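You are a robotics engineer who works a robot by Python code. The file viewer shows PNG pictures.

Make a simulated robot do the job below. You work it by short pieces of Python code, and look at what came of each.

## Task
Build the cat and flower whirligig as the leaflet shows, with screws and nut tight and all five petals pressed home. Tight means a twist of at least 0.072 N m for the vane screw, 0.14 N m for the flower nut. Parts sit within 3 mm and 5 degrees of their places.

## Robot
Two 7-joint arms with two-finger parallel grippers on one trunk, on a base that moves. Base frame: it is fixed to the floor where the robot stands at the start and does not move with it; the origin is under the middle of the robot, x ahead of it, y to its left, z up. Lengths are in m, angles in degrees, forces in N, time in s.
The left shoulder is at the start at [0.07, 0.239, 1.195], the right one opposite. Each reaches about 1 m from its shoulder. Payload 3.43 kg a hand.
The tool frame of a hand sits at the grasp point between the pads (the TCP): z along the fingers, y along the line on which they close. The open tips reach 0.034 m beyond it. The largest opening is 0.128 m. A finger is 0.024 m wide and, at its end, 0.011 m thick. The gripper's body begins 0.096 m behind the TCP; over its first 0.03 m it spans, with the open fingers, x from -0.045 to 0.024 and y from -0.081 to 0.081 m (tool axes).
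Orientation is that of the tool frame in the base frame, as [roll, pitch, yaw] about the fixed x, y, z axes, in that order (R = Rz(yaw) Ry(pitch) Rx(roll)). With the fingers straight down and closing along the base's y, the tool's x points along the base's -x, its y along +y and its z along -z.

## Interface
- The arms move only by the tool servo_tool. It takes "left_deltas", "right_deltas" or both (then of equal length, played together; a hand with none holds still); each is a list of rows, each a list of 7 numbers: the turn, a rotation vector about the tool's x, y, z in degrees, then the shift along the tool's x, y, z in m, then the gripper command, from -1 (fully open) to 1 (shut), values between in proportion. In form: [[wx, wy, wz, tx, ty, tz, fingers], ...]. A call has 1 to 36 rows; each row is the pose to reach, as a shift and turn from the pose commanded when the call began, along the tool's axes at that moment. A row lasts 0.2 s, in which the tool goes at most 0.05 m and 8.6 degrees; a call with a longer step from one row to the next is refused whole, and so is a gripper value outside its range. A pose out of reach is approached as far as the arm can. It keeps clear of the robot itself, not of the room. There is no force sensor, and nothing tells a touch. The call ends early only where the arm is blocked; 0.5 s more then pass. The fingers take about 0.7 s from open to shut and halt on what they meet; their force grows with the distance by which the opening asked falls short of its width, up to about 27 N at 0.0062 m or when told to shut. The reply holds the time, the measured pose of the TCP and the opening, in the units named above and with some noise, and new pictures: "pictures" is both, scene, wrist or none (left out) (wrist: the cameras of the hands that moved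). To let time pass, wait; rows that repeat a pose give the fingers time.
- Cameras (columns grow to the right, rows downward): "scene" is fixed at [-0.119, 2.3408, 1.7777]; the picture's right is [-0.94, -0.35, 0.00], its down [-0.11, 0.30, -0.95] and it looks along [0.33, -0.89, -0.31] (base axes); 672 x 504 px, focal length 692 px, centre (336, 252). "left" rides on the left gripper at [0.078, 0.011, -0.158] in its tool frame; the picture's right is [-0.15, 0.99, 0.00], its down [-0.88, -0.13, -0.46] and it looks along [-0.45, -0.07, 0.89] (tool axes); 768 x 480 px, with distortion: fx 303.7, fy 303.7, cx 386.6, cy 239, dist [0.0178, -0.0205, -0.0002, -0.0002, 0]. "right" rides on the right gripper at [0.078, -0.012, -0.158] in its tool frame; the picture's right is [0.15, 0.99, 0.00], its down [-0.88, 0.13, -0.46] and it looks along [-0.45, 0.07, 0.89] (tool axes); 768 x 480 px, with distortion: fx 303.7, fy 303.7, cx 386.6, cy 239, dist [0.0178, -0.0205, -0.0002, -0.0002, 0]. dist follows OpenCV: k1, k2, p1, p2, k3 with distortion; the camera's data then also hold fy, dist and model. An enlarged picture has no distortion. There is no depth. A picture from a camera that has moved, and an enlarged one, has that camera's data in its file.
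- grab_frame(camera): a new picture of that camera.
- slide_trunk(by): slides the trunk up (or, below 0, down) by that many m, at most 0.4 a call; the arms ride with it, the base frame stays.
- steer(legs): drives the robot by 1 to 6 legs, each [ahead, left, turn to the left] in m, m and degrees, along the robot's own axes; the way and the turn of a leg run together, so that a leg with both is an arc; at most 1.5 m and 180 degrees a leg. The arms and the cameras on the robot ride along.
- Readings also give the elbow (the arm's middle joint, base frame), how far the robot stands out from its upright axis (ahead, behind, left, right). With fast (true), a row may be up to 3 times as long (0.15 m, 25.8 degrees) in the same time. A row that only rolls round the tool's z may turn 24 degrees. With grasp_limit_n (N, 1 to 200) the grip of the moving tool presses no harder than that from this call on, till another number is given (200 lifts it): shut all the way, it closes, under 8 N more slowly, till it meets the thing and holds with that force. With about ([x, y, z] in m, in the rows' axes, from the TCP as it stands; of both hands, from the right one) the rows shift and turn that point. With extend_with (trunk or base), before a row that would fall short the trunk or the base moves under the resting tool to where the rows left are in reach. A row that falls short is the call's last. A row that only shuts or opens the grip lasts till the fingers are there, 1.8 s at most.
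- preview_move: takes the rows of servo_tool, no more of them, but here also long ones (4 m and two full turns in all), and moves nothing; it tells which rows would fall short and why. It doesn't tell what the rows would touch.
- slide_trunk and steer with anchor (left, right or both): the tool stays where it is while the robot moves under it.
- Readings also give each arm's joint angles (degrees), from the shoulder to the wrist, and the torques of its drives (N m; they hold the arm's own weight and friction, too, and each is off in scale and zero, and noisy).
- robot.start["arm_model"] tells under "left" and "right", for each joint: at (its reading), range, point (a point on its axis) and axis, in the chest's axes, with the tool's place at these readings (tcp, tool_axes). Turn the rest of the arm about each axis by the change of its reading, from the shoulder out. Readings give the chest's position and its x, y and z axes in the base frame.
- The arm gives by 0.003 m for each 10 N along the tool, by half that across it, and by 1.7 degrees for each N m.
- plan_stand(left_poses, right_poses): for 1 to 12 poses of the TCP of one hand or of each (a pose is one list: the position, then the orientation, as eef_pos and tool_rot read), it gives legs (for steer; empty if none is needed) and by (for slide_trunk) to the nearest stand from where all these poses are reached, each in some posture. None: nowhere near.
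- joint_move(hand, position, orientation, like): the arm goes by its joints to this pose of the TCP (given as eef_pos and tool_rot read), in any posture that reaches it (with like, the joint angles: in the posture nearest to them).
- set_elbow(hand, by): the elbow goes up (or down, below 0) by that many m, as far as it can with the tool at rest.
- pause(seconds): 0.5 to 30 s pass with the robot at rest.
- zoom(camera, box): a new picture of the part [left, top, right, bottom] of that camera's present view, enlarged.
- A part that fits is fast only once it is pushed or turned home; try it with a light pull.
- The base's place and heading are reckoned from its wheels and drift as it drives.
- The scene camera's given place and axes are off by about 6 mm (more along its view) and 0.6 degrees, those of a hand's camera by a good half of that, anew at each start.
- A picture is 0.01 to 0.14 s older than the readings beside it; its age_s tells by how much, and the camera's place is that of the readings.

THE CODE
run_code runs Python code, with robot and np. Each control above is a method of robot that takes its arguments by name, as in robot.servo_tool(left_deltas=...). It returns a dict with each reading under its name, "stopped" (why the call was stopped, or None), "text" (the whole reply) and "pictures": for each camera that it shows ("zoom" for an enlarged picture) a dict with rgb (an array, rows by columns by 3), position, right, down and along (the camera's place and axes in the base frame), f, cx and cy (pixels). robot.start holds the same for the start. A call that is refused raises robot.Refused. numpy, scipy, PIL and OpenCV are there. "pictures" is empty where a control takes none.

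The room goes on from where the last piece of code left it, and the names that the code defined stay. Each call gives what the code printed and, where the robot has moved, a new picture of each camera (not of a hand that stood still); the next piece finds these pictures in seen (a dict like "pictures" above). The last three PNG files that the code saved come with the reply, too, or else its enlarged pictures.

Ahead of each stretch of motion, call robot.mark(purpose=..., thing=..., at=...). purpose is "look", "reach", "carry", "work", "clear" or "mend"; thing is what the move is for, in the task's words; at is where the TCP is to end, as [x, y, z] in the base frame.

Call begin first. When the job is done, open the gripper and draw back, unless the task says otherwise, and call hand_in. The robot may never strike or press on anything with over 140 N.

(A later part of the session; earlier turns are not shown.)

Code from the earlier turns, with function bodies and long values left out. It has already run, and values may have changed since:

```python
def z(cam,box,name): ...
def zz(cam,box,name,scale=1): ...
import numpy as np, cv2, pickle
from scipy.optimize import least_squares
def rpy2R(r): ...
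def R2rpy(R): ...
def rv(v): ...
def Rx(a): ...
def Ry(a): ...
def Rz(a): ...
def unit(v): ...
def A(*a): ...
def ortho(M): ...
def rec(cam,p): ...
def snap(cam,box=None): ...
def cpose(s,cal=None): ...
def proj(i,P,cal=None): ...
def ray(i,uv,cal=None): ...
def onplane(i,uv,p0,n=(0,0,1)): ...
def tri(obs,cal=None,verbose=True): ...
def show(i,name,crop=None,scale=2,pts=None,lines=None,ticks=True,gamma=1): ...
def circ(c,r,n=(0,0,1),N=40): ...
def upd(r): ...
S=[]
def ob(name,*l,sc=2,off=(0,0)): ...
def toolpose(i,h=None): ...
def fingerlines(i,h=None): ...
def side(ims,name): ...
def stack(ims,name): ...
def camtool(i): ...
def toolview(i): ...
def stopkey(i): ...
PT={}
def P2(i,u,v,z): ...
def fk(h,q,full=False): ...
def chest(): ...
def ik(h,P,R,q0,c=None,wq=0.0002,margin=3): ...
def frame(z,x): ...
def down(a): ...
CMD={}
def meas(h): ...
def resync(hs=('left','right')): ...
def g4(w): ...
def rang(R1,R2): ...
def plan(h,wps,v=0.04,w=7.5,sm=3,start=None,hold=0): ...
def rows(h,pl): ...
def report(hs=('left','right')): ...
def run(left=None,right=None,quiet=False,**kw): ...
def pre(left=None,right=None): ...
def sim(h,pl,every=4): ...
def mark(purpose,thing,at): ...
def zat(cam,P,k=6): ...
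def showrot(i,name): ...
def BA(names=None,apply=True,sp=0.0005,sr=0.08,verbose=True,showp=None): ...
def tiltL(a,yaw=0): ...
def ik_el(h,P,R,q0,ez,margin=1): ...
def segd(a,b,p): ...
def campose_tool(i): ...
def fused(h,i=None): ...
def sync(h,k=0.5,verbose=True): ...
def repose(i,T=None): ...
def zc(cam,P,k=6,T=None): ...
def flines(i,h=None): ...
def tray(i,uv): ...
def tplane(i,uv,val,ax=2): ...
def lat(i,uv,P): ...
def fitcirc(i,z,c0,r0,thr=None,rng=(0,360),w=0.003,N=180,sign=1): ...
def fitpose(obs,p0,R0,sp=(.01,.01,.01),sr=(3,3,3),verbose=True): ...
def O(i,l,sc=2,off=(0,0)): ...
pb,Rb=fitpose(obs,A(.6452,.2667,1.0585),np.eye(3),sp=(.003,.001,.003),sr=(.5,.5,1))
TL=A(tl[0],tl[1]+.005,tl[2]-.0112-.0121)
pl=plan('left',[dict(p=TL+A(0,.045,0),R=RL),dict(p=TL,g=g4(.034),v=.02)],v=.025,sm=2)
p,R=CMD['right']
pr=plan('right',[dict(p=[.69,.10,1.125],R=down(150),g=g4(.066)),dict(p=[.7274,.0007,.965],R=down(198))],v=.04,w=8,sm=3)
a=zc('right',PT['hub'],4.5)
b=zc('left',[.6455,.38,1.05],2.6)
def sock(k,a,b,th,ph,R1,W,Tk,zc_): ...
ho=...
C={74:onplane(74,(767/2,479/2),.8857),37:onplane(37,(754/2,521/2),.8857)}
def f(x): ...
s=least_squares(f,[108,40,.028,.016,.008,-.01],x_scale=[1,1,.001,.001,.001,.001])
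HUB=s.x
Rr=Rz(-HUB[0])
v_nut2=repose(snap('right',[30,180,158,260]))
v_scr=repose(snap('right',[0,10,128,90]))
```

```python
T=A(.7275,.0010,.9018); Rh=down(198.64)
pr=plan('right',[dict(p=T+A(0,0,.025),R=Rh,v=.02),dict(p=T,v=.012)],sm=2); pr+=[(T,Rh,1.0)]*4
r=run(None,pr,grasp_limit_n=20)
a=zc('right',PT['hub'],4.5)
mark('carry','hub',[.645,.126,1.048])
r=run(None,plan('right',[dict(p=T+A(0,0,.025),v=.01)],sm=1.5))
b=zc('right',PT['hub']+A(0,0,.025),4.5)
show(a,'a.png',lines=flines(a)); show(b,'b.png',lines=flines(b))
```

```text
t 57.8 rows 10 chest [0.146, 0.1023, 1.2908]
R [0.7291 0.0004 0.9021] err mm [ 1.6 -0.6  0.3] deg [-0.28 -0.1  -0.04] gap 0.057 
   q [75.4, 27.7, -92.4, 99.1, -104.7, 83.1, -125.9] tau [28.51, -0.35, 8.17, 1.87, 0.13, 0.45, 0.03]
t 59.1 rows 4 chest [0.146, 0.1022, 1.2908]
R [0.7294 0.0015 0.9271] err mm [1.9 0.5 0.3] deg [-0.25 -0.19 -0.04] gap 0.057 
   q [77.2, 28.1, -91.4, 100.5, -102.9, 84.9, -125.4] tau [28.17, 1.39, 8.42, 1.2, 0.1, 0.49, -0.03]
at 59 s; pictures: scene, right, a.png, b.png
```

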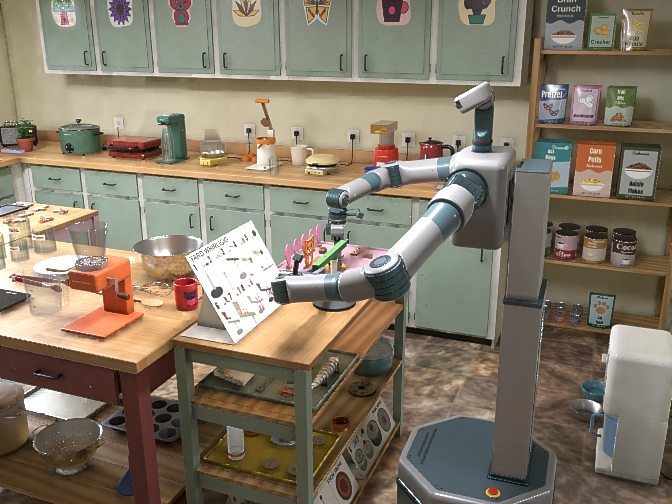

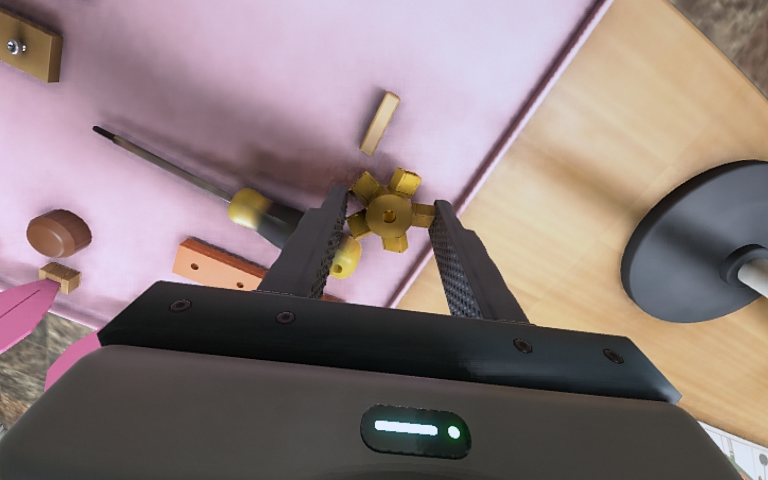

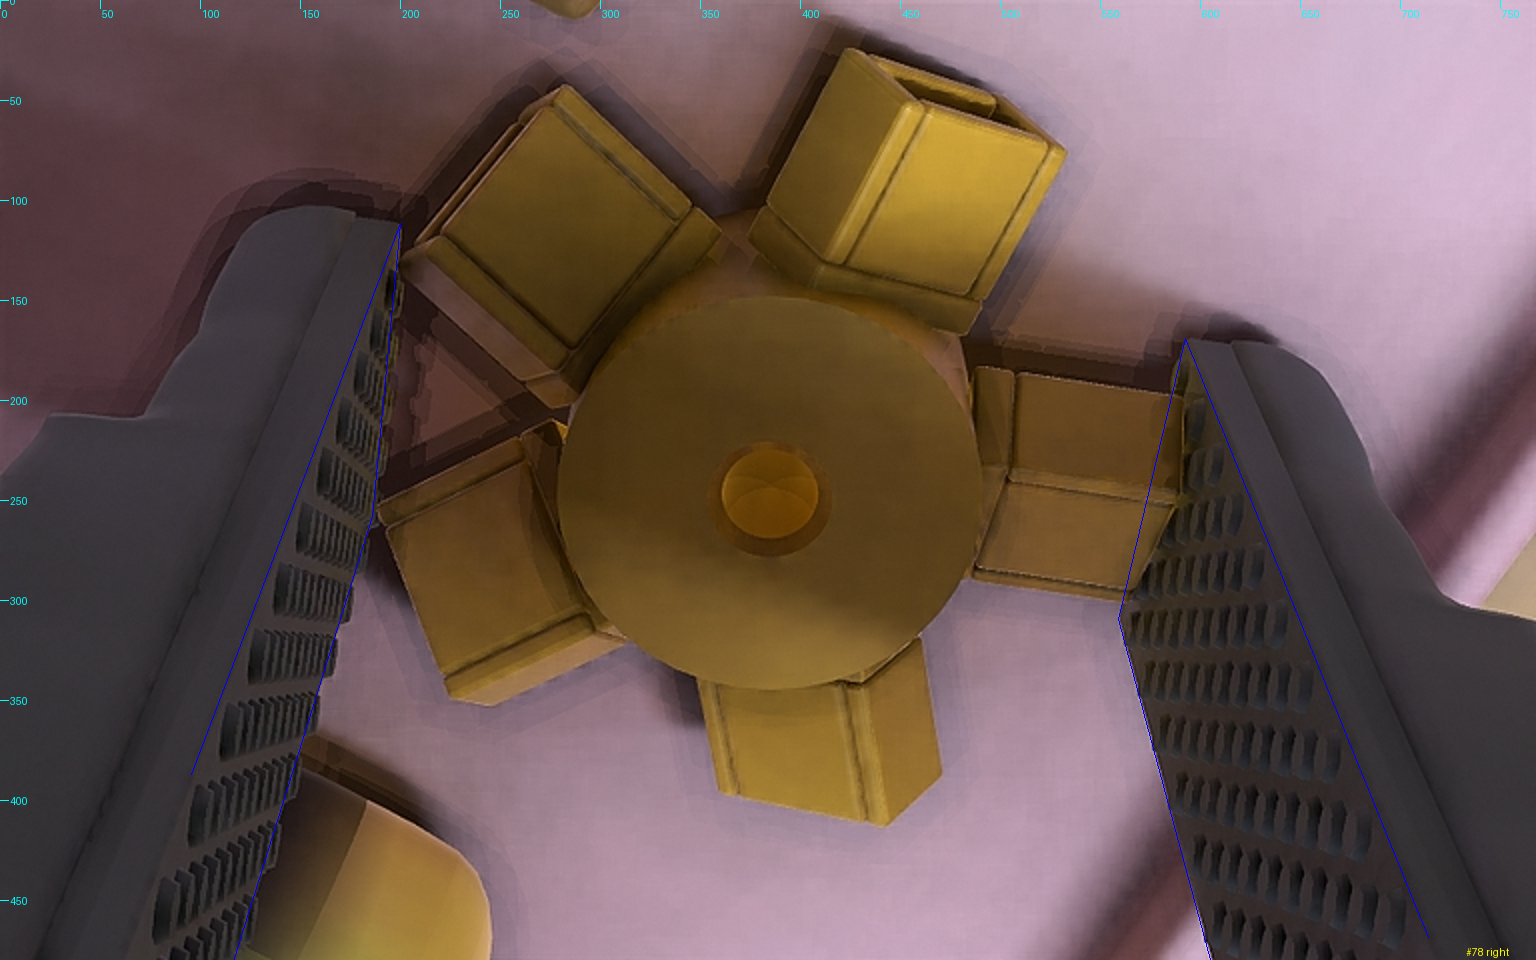

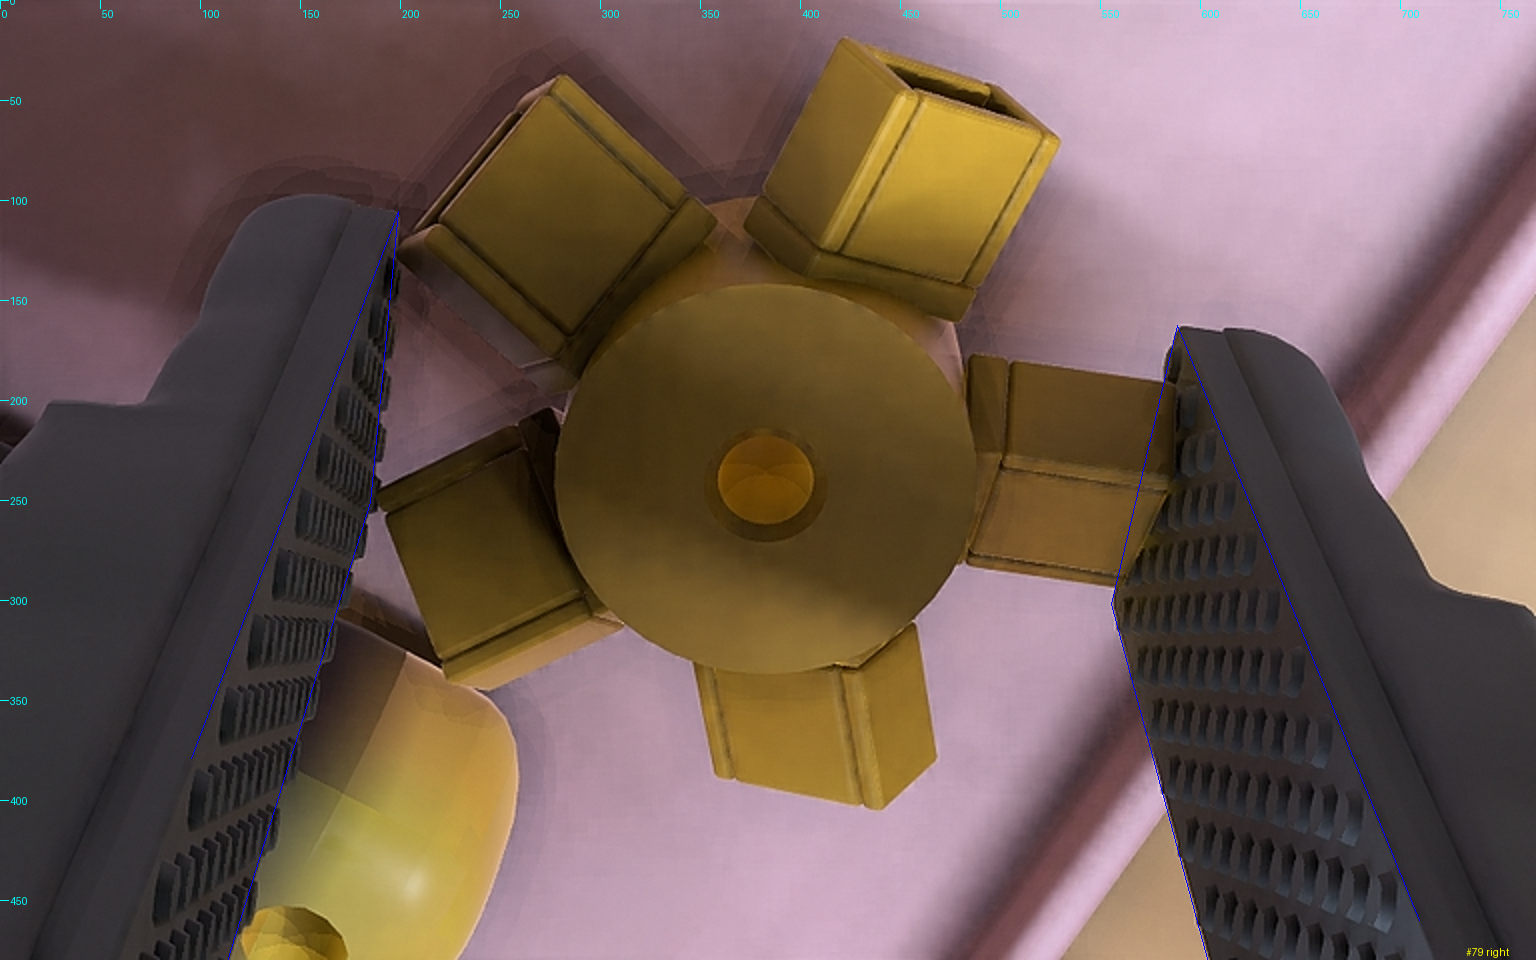

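```python
def tv(i):
    S.append(toolview(i)); return len(S)-1
j=tv(79)
hm=lambda k,a,b: sock(k,a,b,0,*HUB[1:])
obs=O(j,[(765,485,(0,0,0)),(843,36,hm(1,1,-1)),(907,89,hm(1,1,1)),(1062,140,hm(1,-1,1)),(562,72,hm(2,-1,1)),(433,224,hm(2,1,1)),(441,668,hm(3,1,1)),(485,691,hm(3,1,-1)),(718,778,hm(4,-1,1)),(879,811,hm(4,1,1)),(939,758,hm(4,1,-1))])
R0=np.array([[0,1,0],[1,0,0],[0,0,-1.]]).T
hub_t,hubR_t=fitpose(obs,A(0,0,.016),R0,sp=(.002,.002,.001),sr=(1,1,3))
tipm=onplane(10,(201/2,319/2),.8958); colm=onplane(10,(450/2,356/2),.8958); endm=onplane(10,(501/2,362/2),.8958); thr=onplane(10,(287/2,331/2),.8958)
print('axle',np.linalg.norm(tipm-endm),np.linalg.norm(colm-endm),np.linalg.norm(tipm-thr))
BP=A(.6452,.2665,1.0585); BR=Rz(.38)
ax=BR@A(0,1,0); tip=BP+BR@A(0,-.1395,-.010)
Ri=frame(ax,[-np.sin(np.radians(18)),0,np.cos(np.radians(18))])
T=tip-ax*.095
pr=plan('right',[dict(p=[.715,-.005,.99],v=.03),dict(p=[.66,.0,1.05],R=frame([0,1,-.25],[-.5,.2,.8])),dict(p=T,R=Ri)],v=.035,w=7.5,sm=3)
sim('right',pr); pre(None,pr)
```

```text
p [ 0.0016 -0.0005  0.0168] rot [-1.57 -0.81  0.06] sd [0.13 0.07 0.37] [0.37 0.32 0.1 ] res [-0.1 -1.8  0.5 -1.5  0.7  0.  -0.2 -0.9  1.4 -0.8 -1.6  2.7  1.9  3.2  1.1 -2.6 -0.4 -0.1 -1.7  0.3 -1.7  1.6]
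axle 0.04435636212352046 0.007554527184571581 0.01265423287751933
0 [0.726 0.001 0.932] [  77.   28.  -91.  100. -102.   85. -126.] 0.000 0.0 [ 0.6  -0.31  1.2 ]
4 [ 0.71  -0.005  0.995] [  80.   32.  -86.  103.  -92.   87. -122.] 0.000 0.0 [ 0.59 -0.34  1.23]
8 [ 0.695 -0.003  1.012] [  73.   39.  -77.  101.  -77.   78. -116.] 0.000 0.0 [ 0.55 -0.38  1.2 ]
12 [ 0.679 -0.002  1.029] [  64.   47.  -70.  103.  -63.   65. -109.] 0.000 0.0 [ 0.5  -0.43  1.16]
16 [0.663 0.001 1.046] [  51.   53.  -63.  109.  -49.   47. -105.] 0.000 0.0 [ 0.44 -0.46  1.13]
20 [0.648 0.03  1.049] [  38.   49.  -57.  109.  -35.   41. -107.] 0.000 0.0 [ 0.41 -0.44  1.07]
21 [0.647 0.032 1.049] [  37.   49.  -56.  109.  -34.   41. -107.] 0.000 0.0 [ 0.41 -0.44  1.06]
22 rows: every row is in reach
at 59 s; pictures: scene
```

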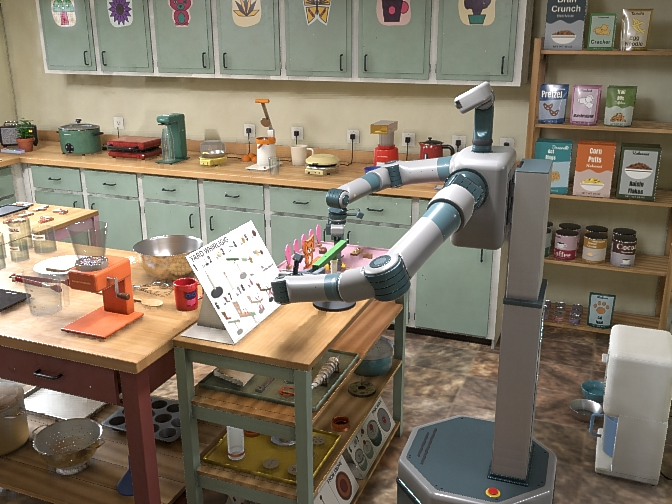

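```python
print(tplane(79,(765/2,485/2),.0165))
sync('right',.5)
tip=BP+BR@A(0,-.1444,-.010)
T=tip-ax*.095-Ri@A(.0016,-.0004,0)
pr=plan('right',[dict(p=[.715,-.005,.99],v=.03),dict(p=[.66,-.005,1.05],R=frame([0,1,-.25],[-.5,.2,.8])),dict(p=T,R=Ri)],v=.035,w=7.5,sm=3)
r=run(None,pr)
sync('right',.7)
def beamlines(p,R):
    W=lambda m:p+R@np.array(m,float)
    return [[W(m) for m in[(.011,.17,0),(.011,-.1,0),(-.011,-.1,0),(-.011,.17,0),(.011,.17,0)]],[W(m) for m in[(.011,-.1,0),(.011,-.1,-.02),(-.011,-.1,-.02),(-.011,-.1,0)]],circ(W((0,-.1444,-.01)),.003,R[:,1]),circ(W((0,-.1075,-.01)),.009,R[:,1])]+[circ(W((0,y,0)),r_) for y,r_ in((0,.0042),(.045,.0026),(.082,.0026))]
a=zc('right',tip+ax*.02,5); show(a,'a.png',lines=beamlines(BP,BR))
```

```text
[ 0.0014 -0.0005  0.0165]
sync right [1.64 0.6  0.48] [-0.28 -0.15 -0.01]
t 64.0 rows 22 chest [0.146, 0.1022, 1.2932]
R [0.6468 0.0259 1.0477] err mm [-0.9 -1.2  0.6] deg [ 0.25 -0.2  -0.14] gap 0.057 
   q [37.0, 49.9, -56.7, 108.9, -32.4, 41.1, -108.9] tau [18.51, 9.26, 7.99, 4.46, 0.95, 0.51, 0.03]
sync right [ 0.07 -0.99 -0.42] [ 0.24 -0.18 -0.05]
at 64 s; pictures: scene, right, a.png
```

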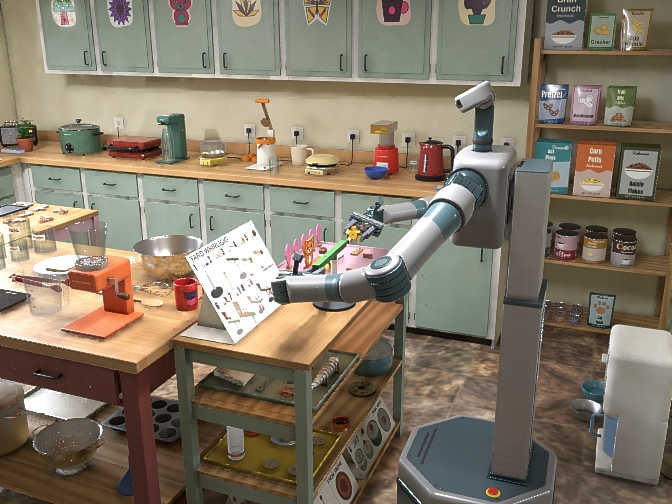

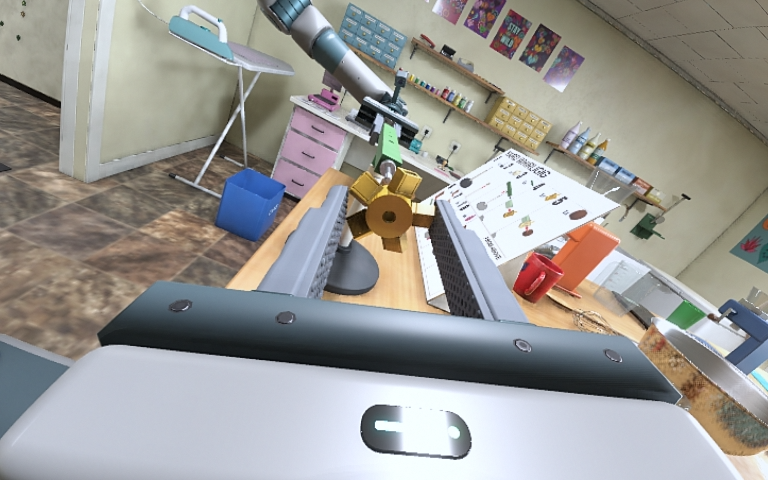

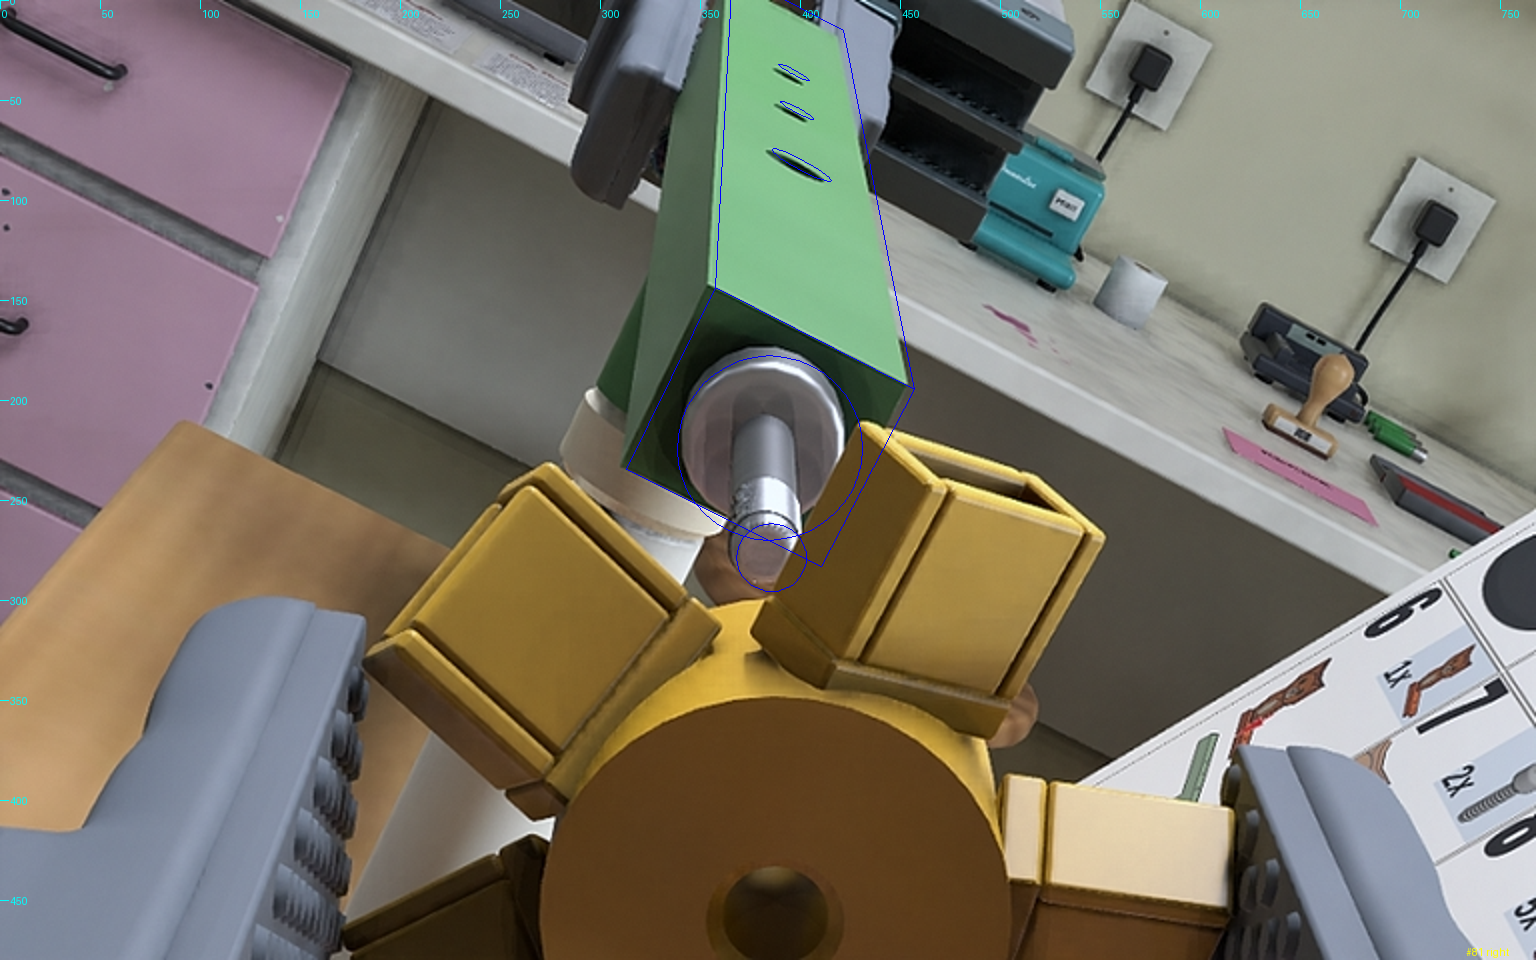

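```python
i=a
obs=O(i,[(709,284,(-.011,-.1,0)),(908,386,(.011,-.1,0)),(621,465,(-.011,-.1,-.02)),(795,167,(0,0,0)),(791,113,(0,.045,0)),(789,76,(0,.082,0)),(762,554,(0,-.1444,-.01))])
BP2,BR2=fitpose(obs,BP,BR,sp=(.002,.001,.002),sr=(.4,.5,.4))
ax=BR2[:,1]; tip=BP2+BR2@A(0,-.1444,-.01); print(tip,ax)
hub_t=tplane(i,(775/2,918/2),.0165); print(hub_t); hub_t=A(.0014,-.0005,.0165)
Ri=frame(ax,[-np.sin(np.radians(18)),0,np.cos(np.radians(18))])
T=tip-ax*.004-Ri@(hub_t+A(0,0,.020))
r=run(None,plan('right',[dict(p=T,R=Ri)],v=.018,sm=2))
sync('right',0)
c=zc('scene',tip,6); show(c,'c.png',crop=[256,192,416,312],scale=8,pts=[tip])
a=zc('right',tip+ax*.04,5); show(a,'a.png',lines=beamlines(BP2,BR2))
b=zc('left',tip,6); show(b,'b.png',crop=[234,140,534,340],scale=5,pts=[tip])
```

```text
p [0.6446 0.2667 1.058 ] rot [-0.23  0.12 -0.07] sd [0.14 0.91 0.18] [0.07 0.34 0.07] res [-0.4  0.3 -0.2  0.5 -1.   0.8  0.4 -0.4  0.3 -0.1 -0.1 -0.1  1.  -1. ]
[0.6454 0.1223 1.0486] [-0.0054  1.     -0.004 ]
[ 0.0017 -0.0005  0.0165]
t 65.5 rows 5 chest [0.1461, 0.1024, 1.2932]
R [0.6455 0.0813 1.0465] err mm [-1.  -0.5 -1.1] deg [ 0.04 -0.2   0.16] gap 0.057 
   q [40.0, 44.9, -61.0, 110.5, -37.9, 34.5, -104.3] tau [20.26, 6.04, 6.5, 4.53, 0.71, 0.17, 0.09]
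sync right [-0.39 -0.18 -1.37] [ 0.02 -0.22  0.17]
at 65 s; pictures: scene, right, c.png, a.png, b.png
```

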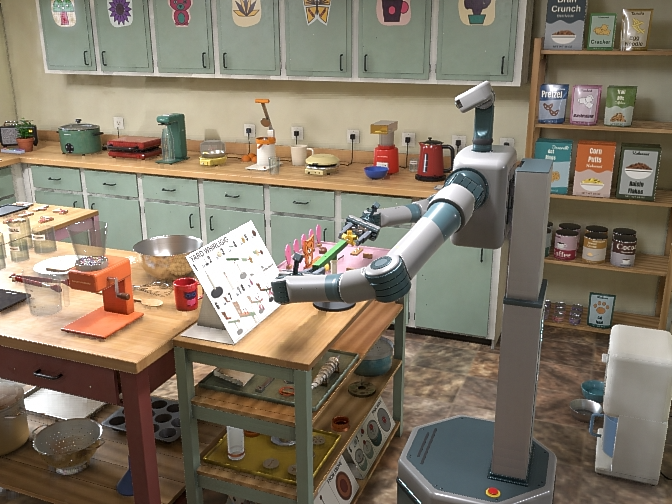

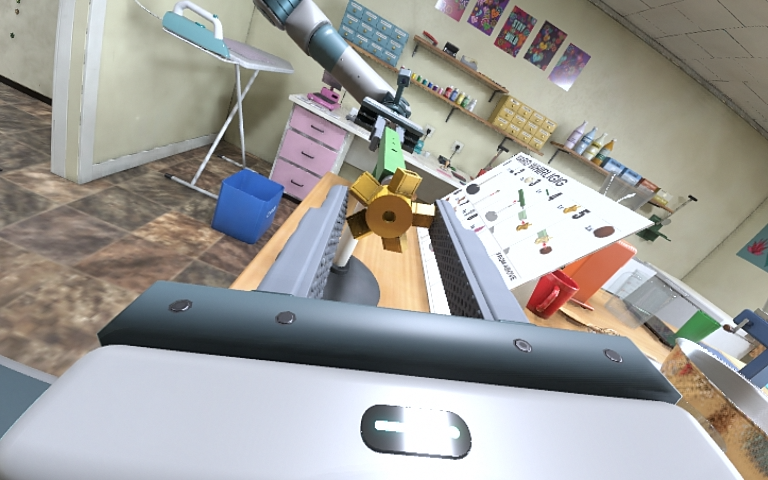

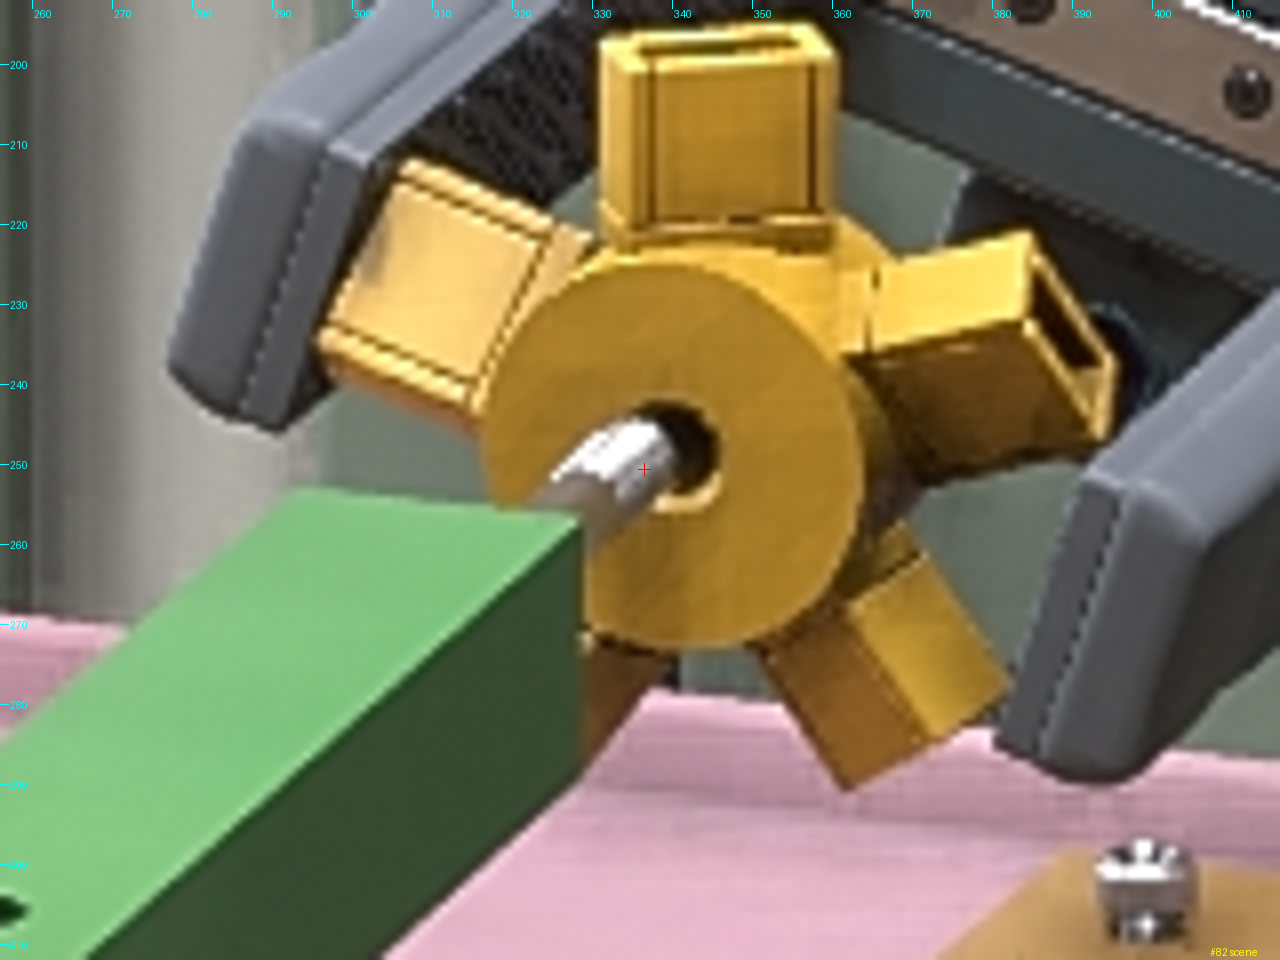

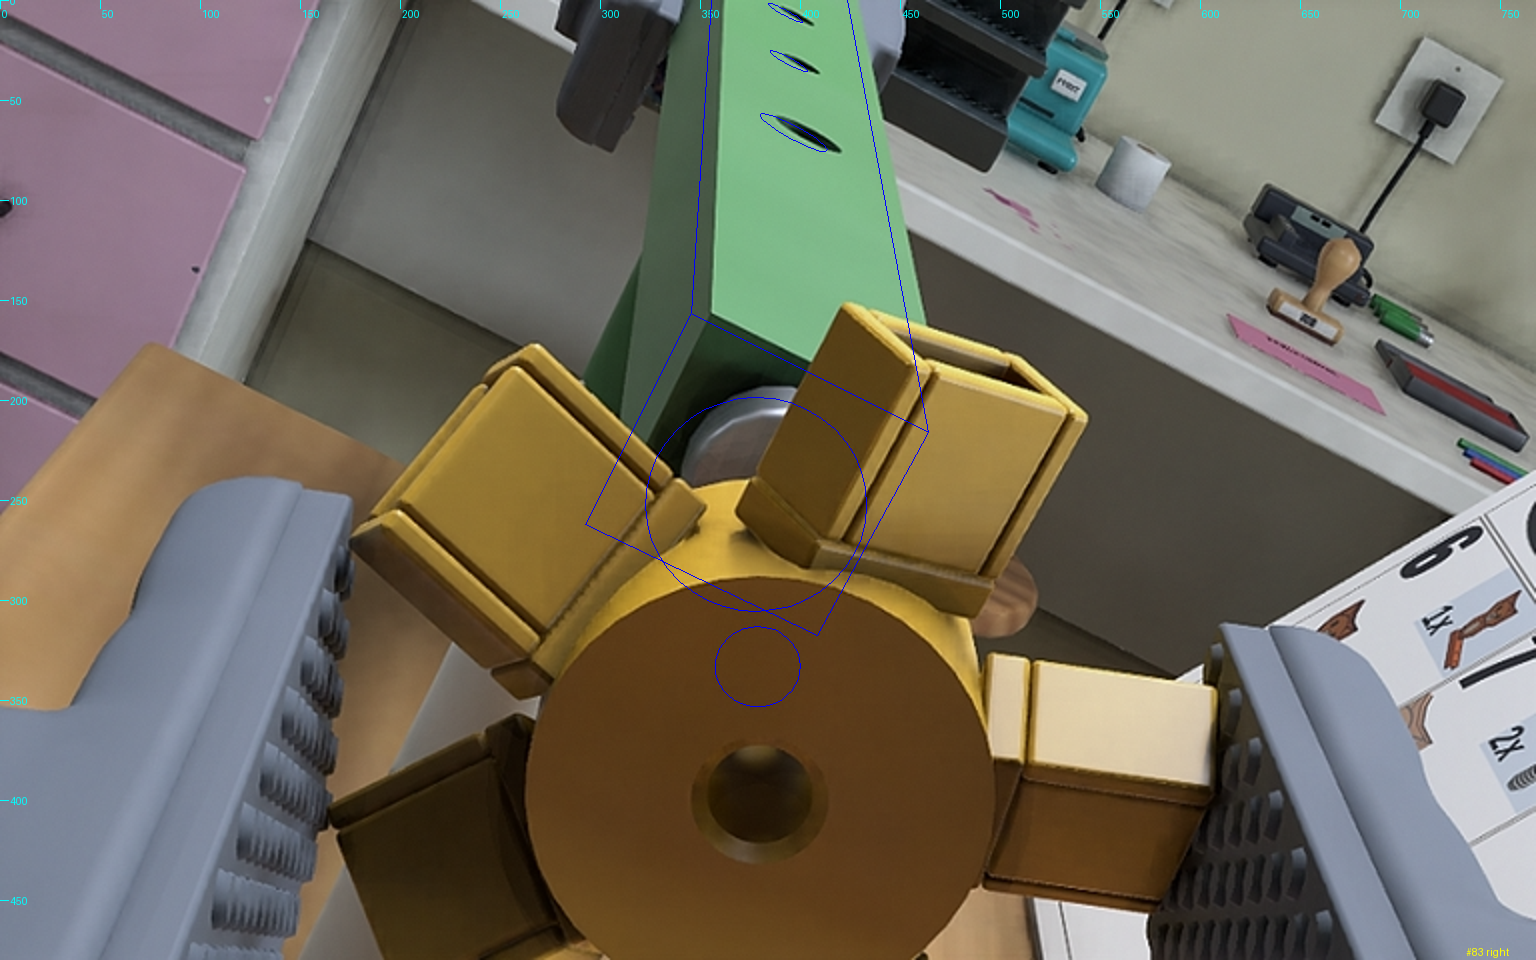

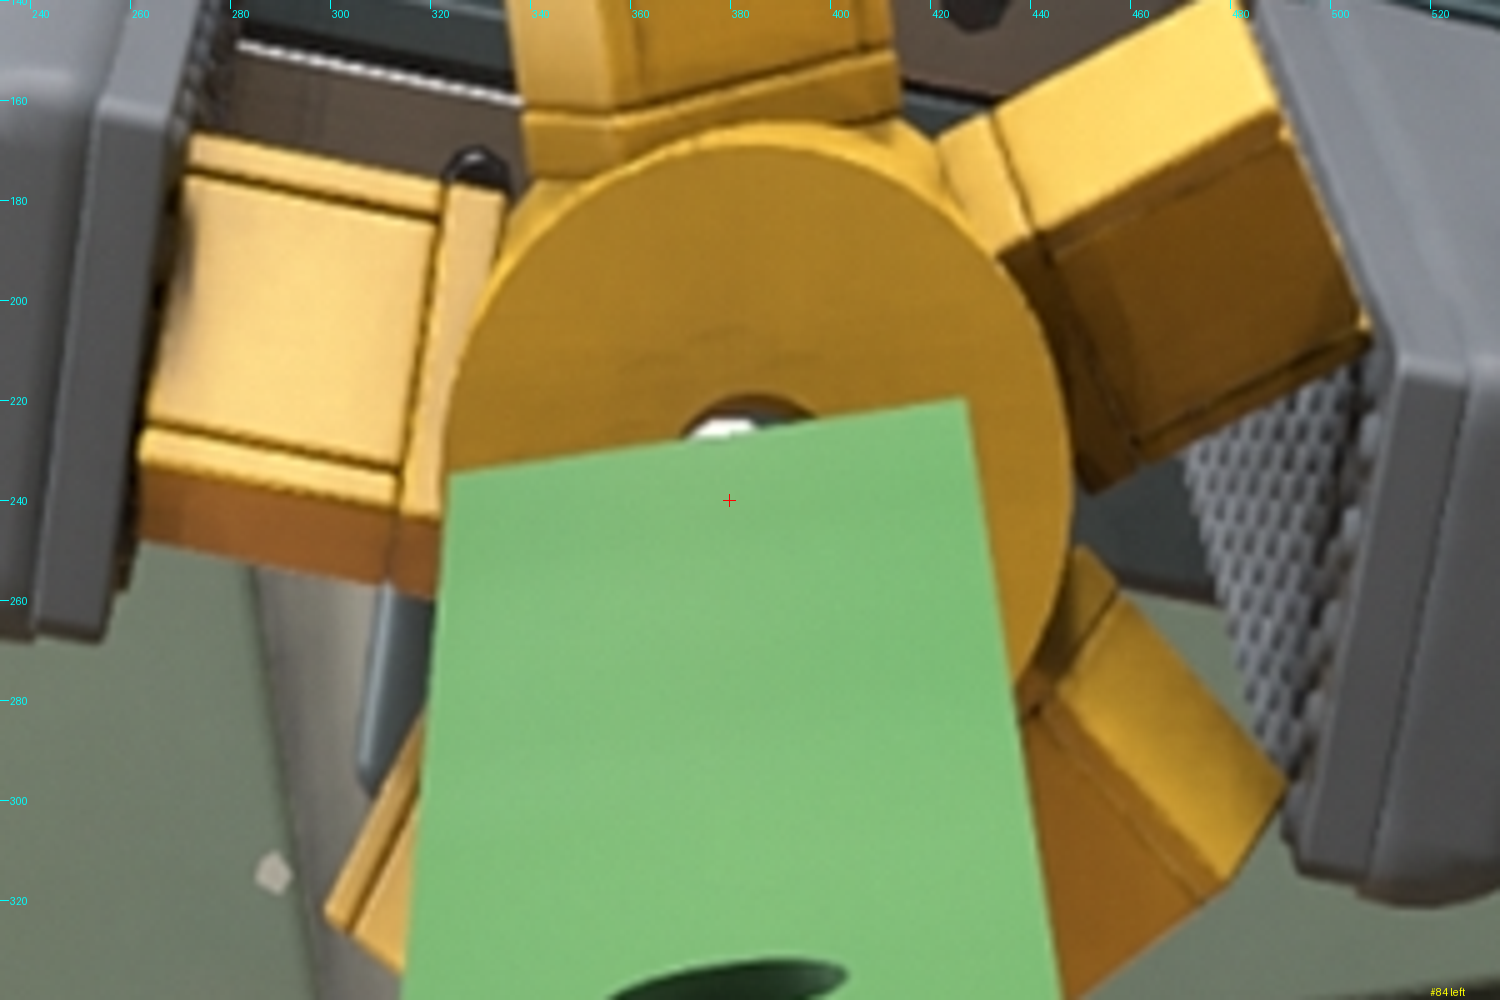

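```python
obs=O(83,[(712,315,(-.011,-.1,0)),(809,135,(0,0,0)),(801,63,(0,.045,0)),(795,15,(0,.082,0))])
BP3,BR3=fitpose(obs,BP2,BR2,sp=(.002,.0005,.002),sr=(.2,.1,.2))
tip3=BP3+BR3@A(0,-.1444,-.01); print((tip3-tip)*1e3)
p,R=CMD['right']
d=A(.0012,0,.0006)
mark('work','hub',p+d+ax*.040)
r=run(None,plan('right',[dict(p=p+d+ax*.001,n=1.5),dict(p=p+d+ax*.012,v=.003)],sm=1.5))
c=zc('scene',tip,6); show(c,'c.png',crop=[256,192,416,312],scale=8,pts=[tip])
a=zc('right',tip+ax*.04,5); show(a,'a.png',lines=beamlines(BP3,BR3))
```

```text
p [0.6461 0.2667 1.0585] rot [-0.07  0.    0.05] sd [0.12 0.5  0.14] [0.08 0.1  0.08] res [ 0.1  0.1 -0.5 -0.2 -0.1  0.1  0.5 -0. ]
[ 1.6392 -0.011   0.6861]
t 67.1 rows 7 chest [0.1461, 0.1024, 1.2932]
R [0.6458 0.094  1.0482] err mm [-1.8  0.2  0.1] deg [ 0.07 -0.2   0.17] gap 0.057 
   q [40.8, 43.7, -62.0, 110.4, -38.9, 33.3, -103.3] tau [19.95, 6.43, 7.39, 4.67, 0.72, 0.28, 0.14]
at 67 s; pictures: scene, right, c.png, a.png
```

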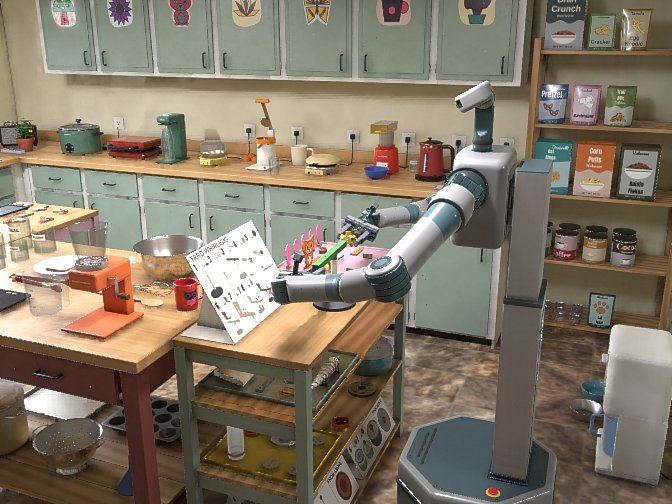

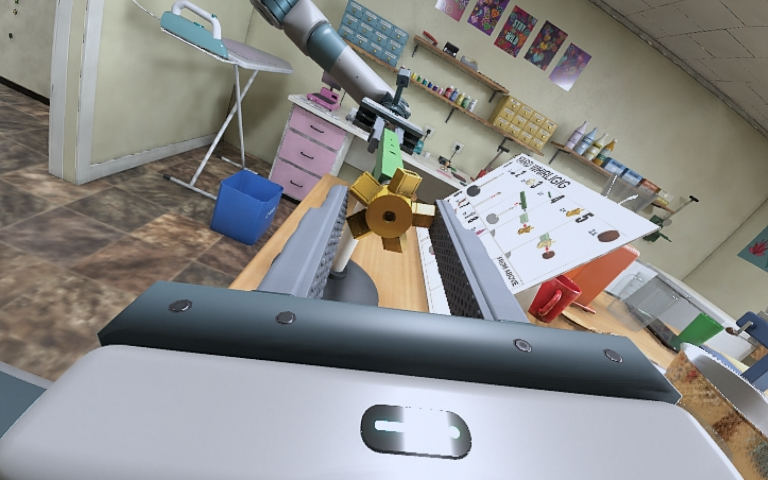

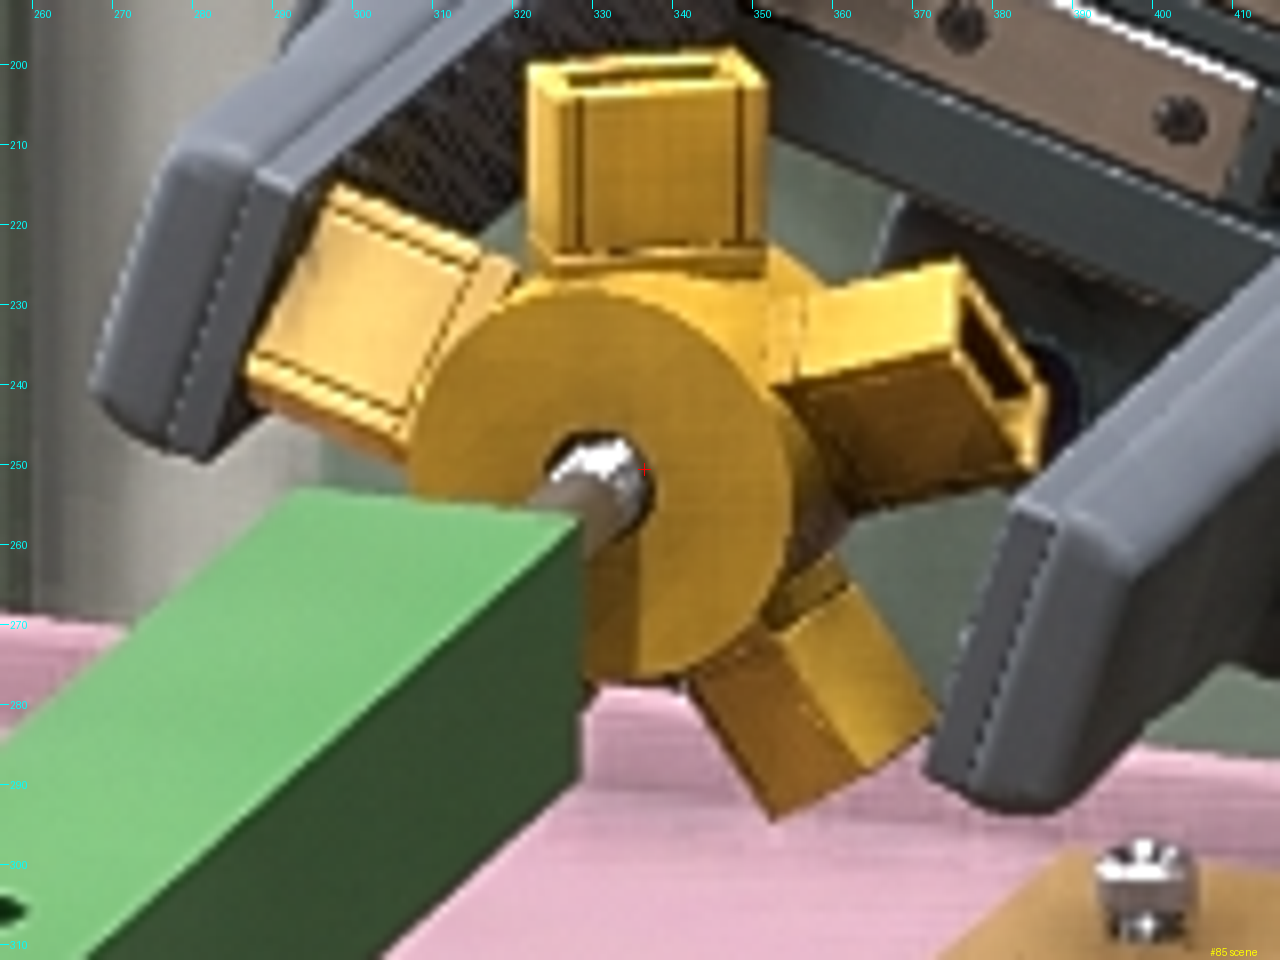

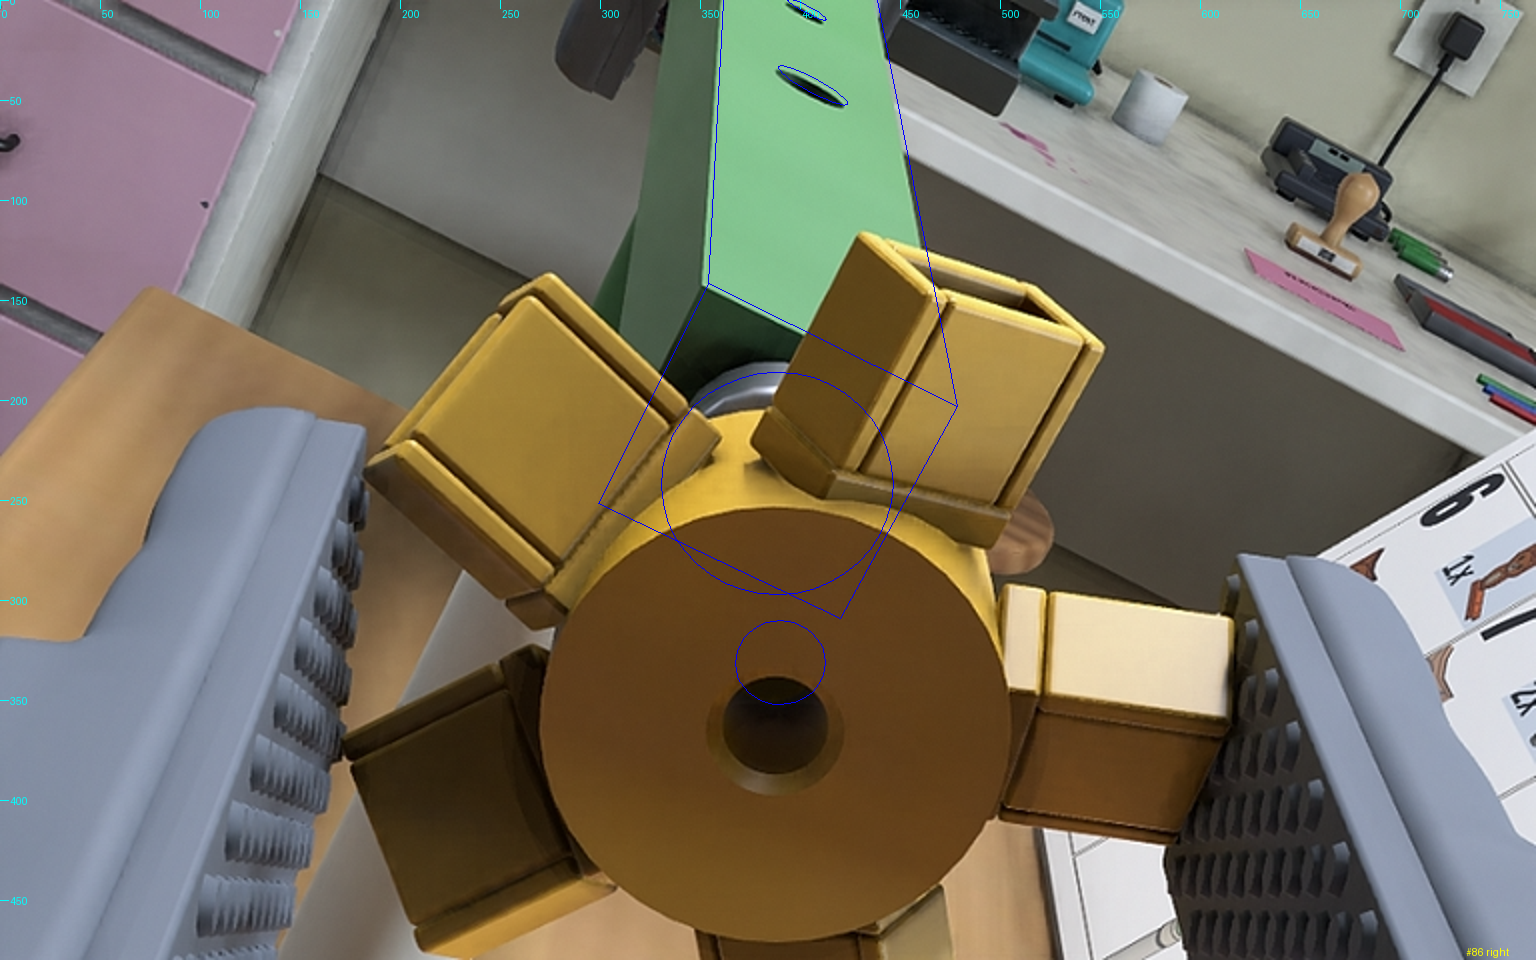

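```python
p,R=CMD['right']
r=run(None,plan('right',[dict(p=p+ax*.0287+A(.0001,0,0),v=.007)],sm=2))
c=zc('scene',tip,6); show(c,'c.png',crop=[236,192,396,312],scale=8,pts=[tip])
a=zc('right',tip+ax*.04,5); show(a,'a.png',lines=beamlines(BP3,BR3))
```

```text
t 68.7 rows 6 chest [0.1458, 0.1023, 1.2929]
R [0.6473 0.1213 1.0478] err mm [-0.3 -1.2 -0.2] deg [ 0.04 -0.2   0.26] gap 0.057 
   q [43.3, 41.0, -65.4, 110.2, -39.8, 30.0, -102.4] tau [22.28, 6.13, 8.24, 4.47, 0.69, -0.27, 0.06]
at 69 s; pictures: scene, right, c.png, a.png
```

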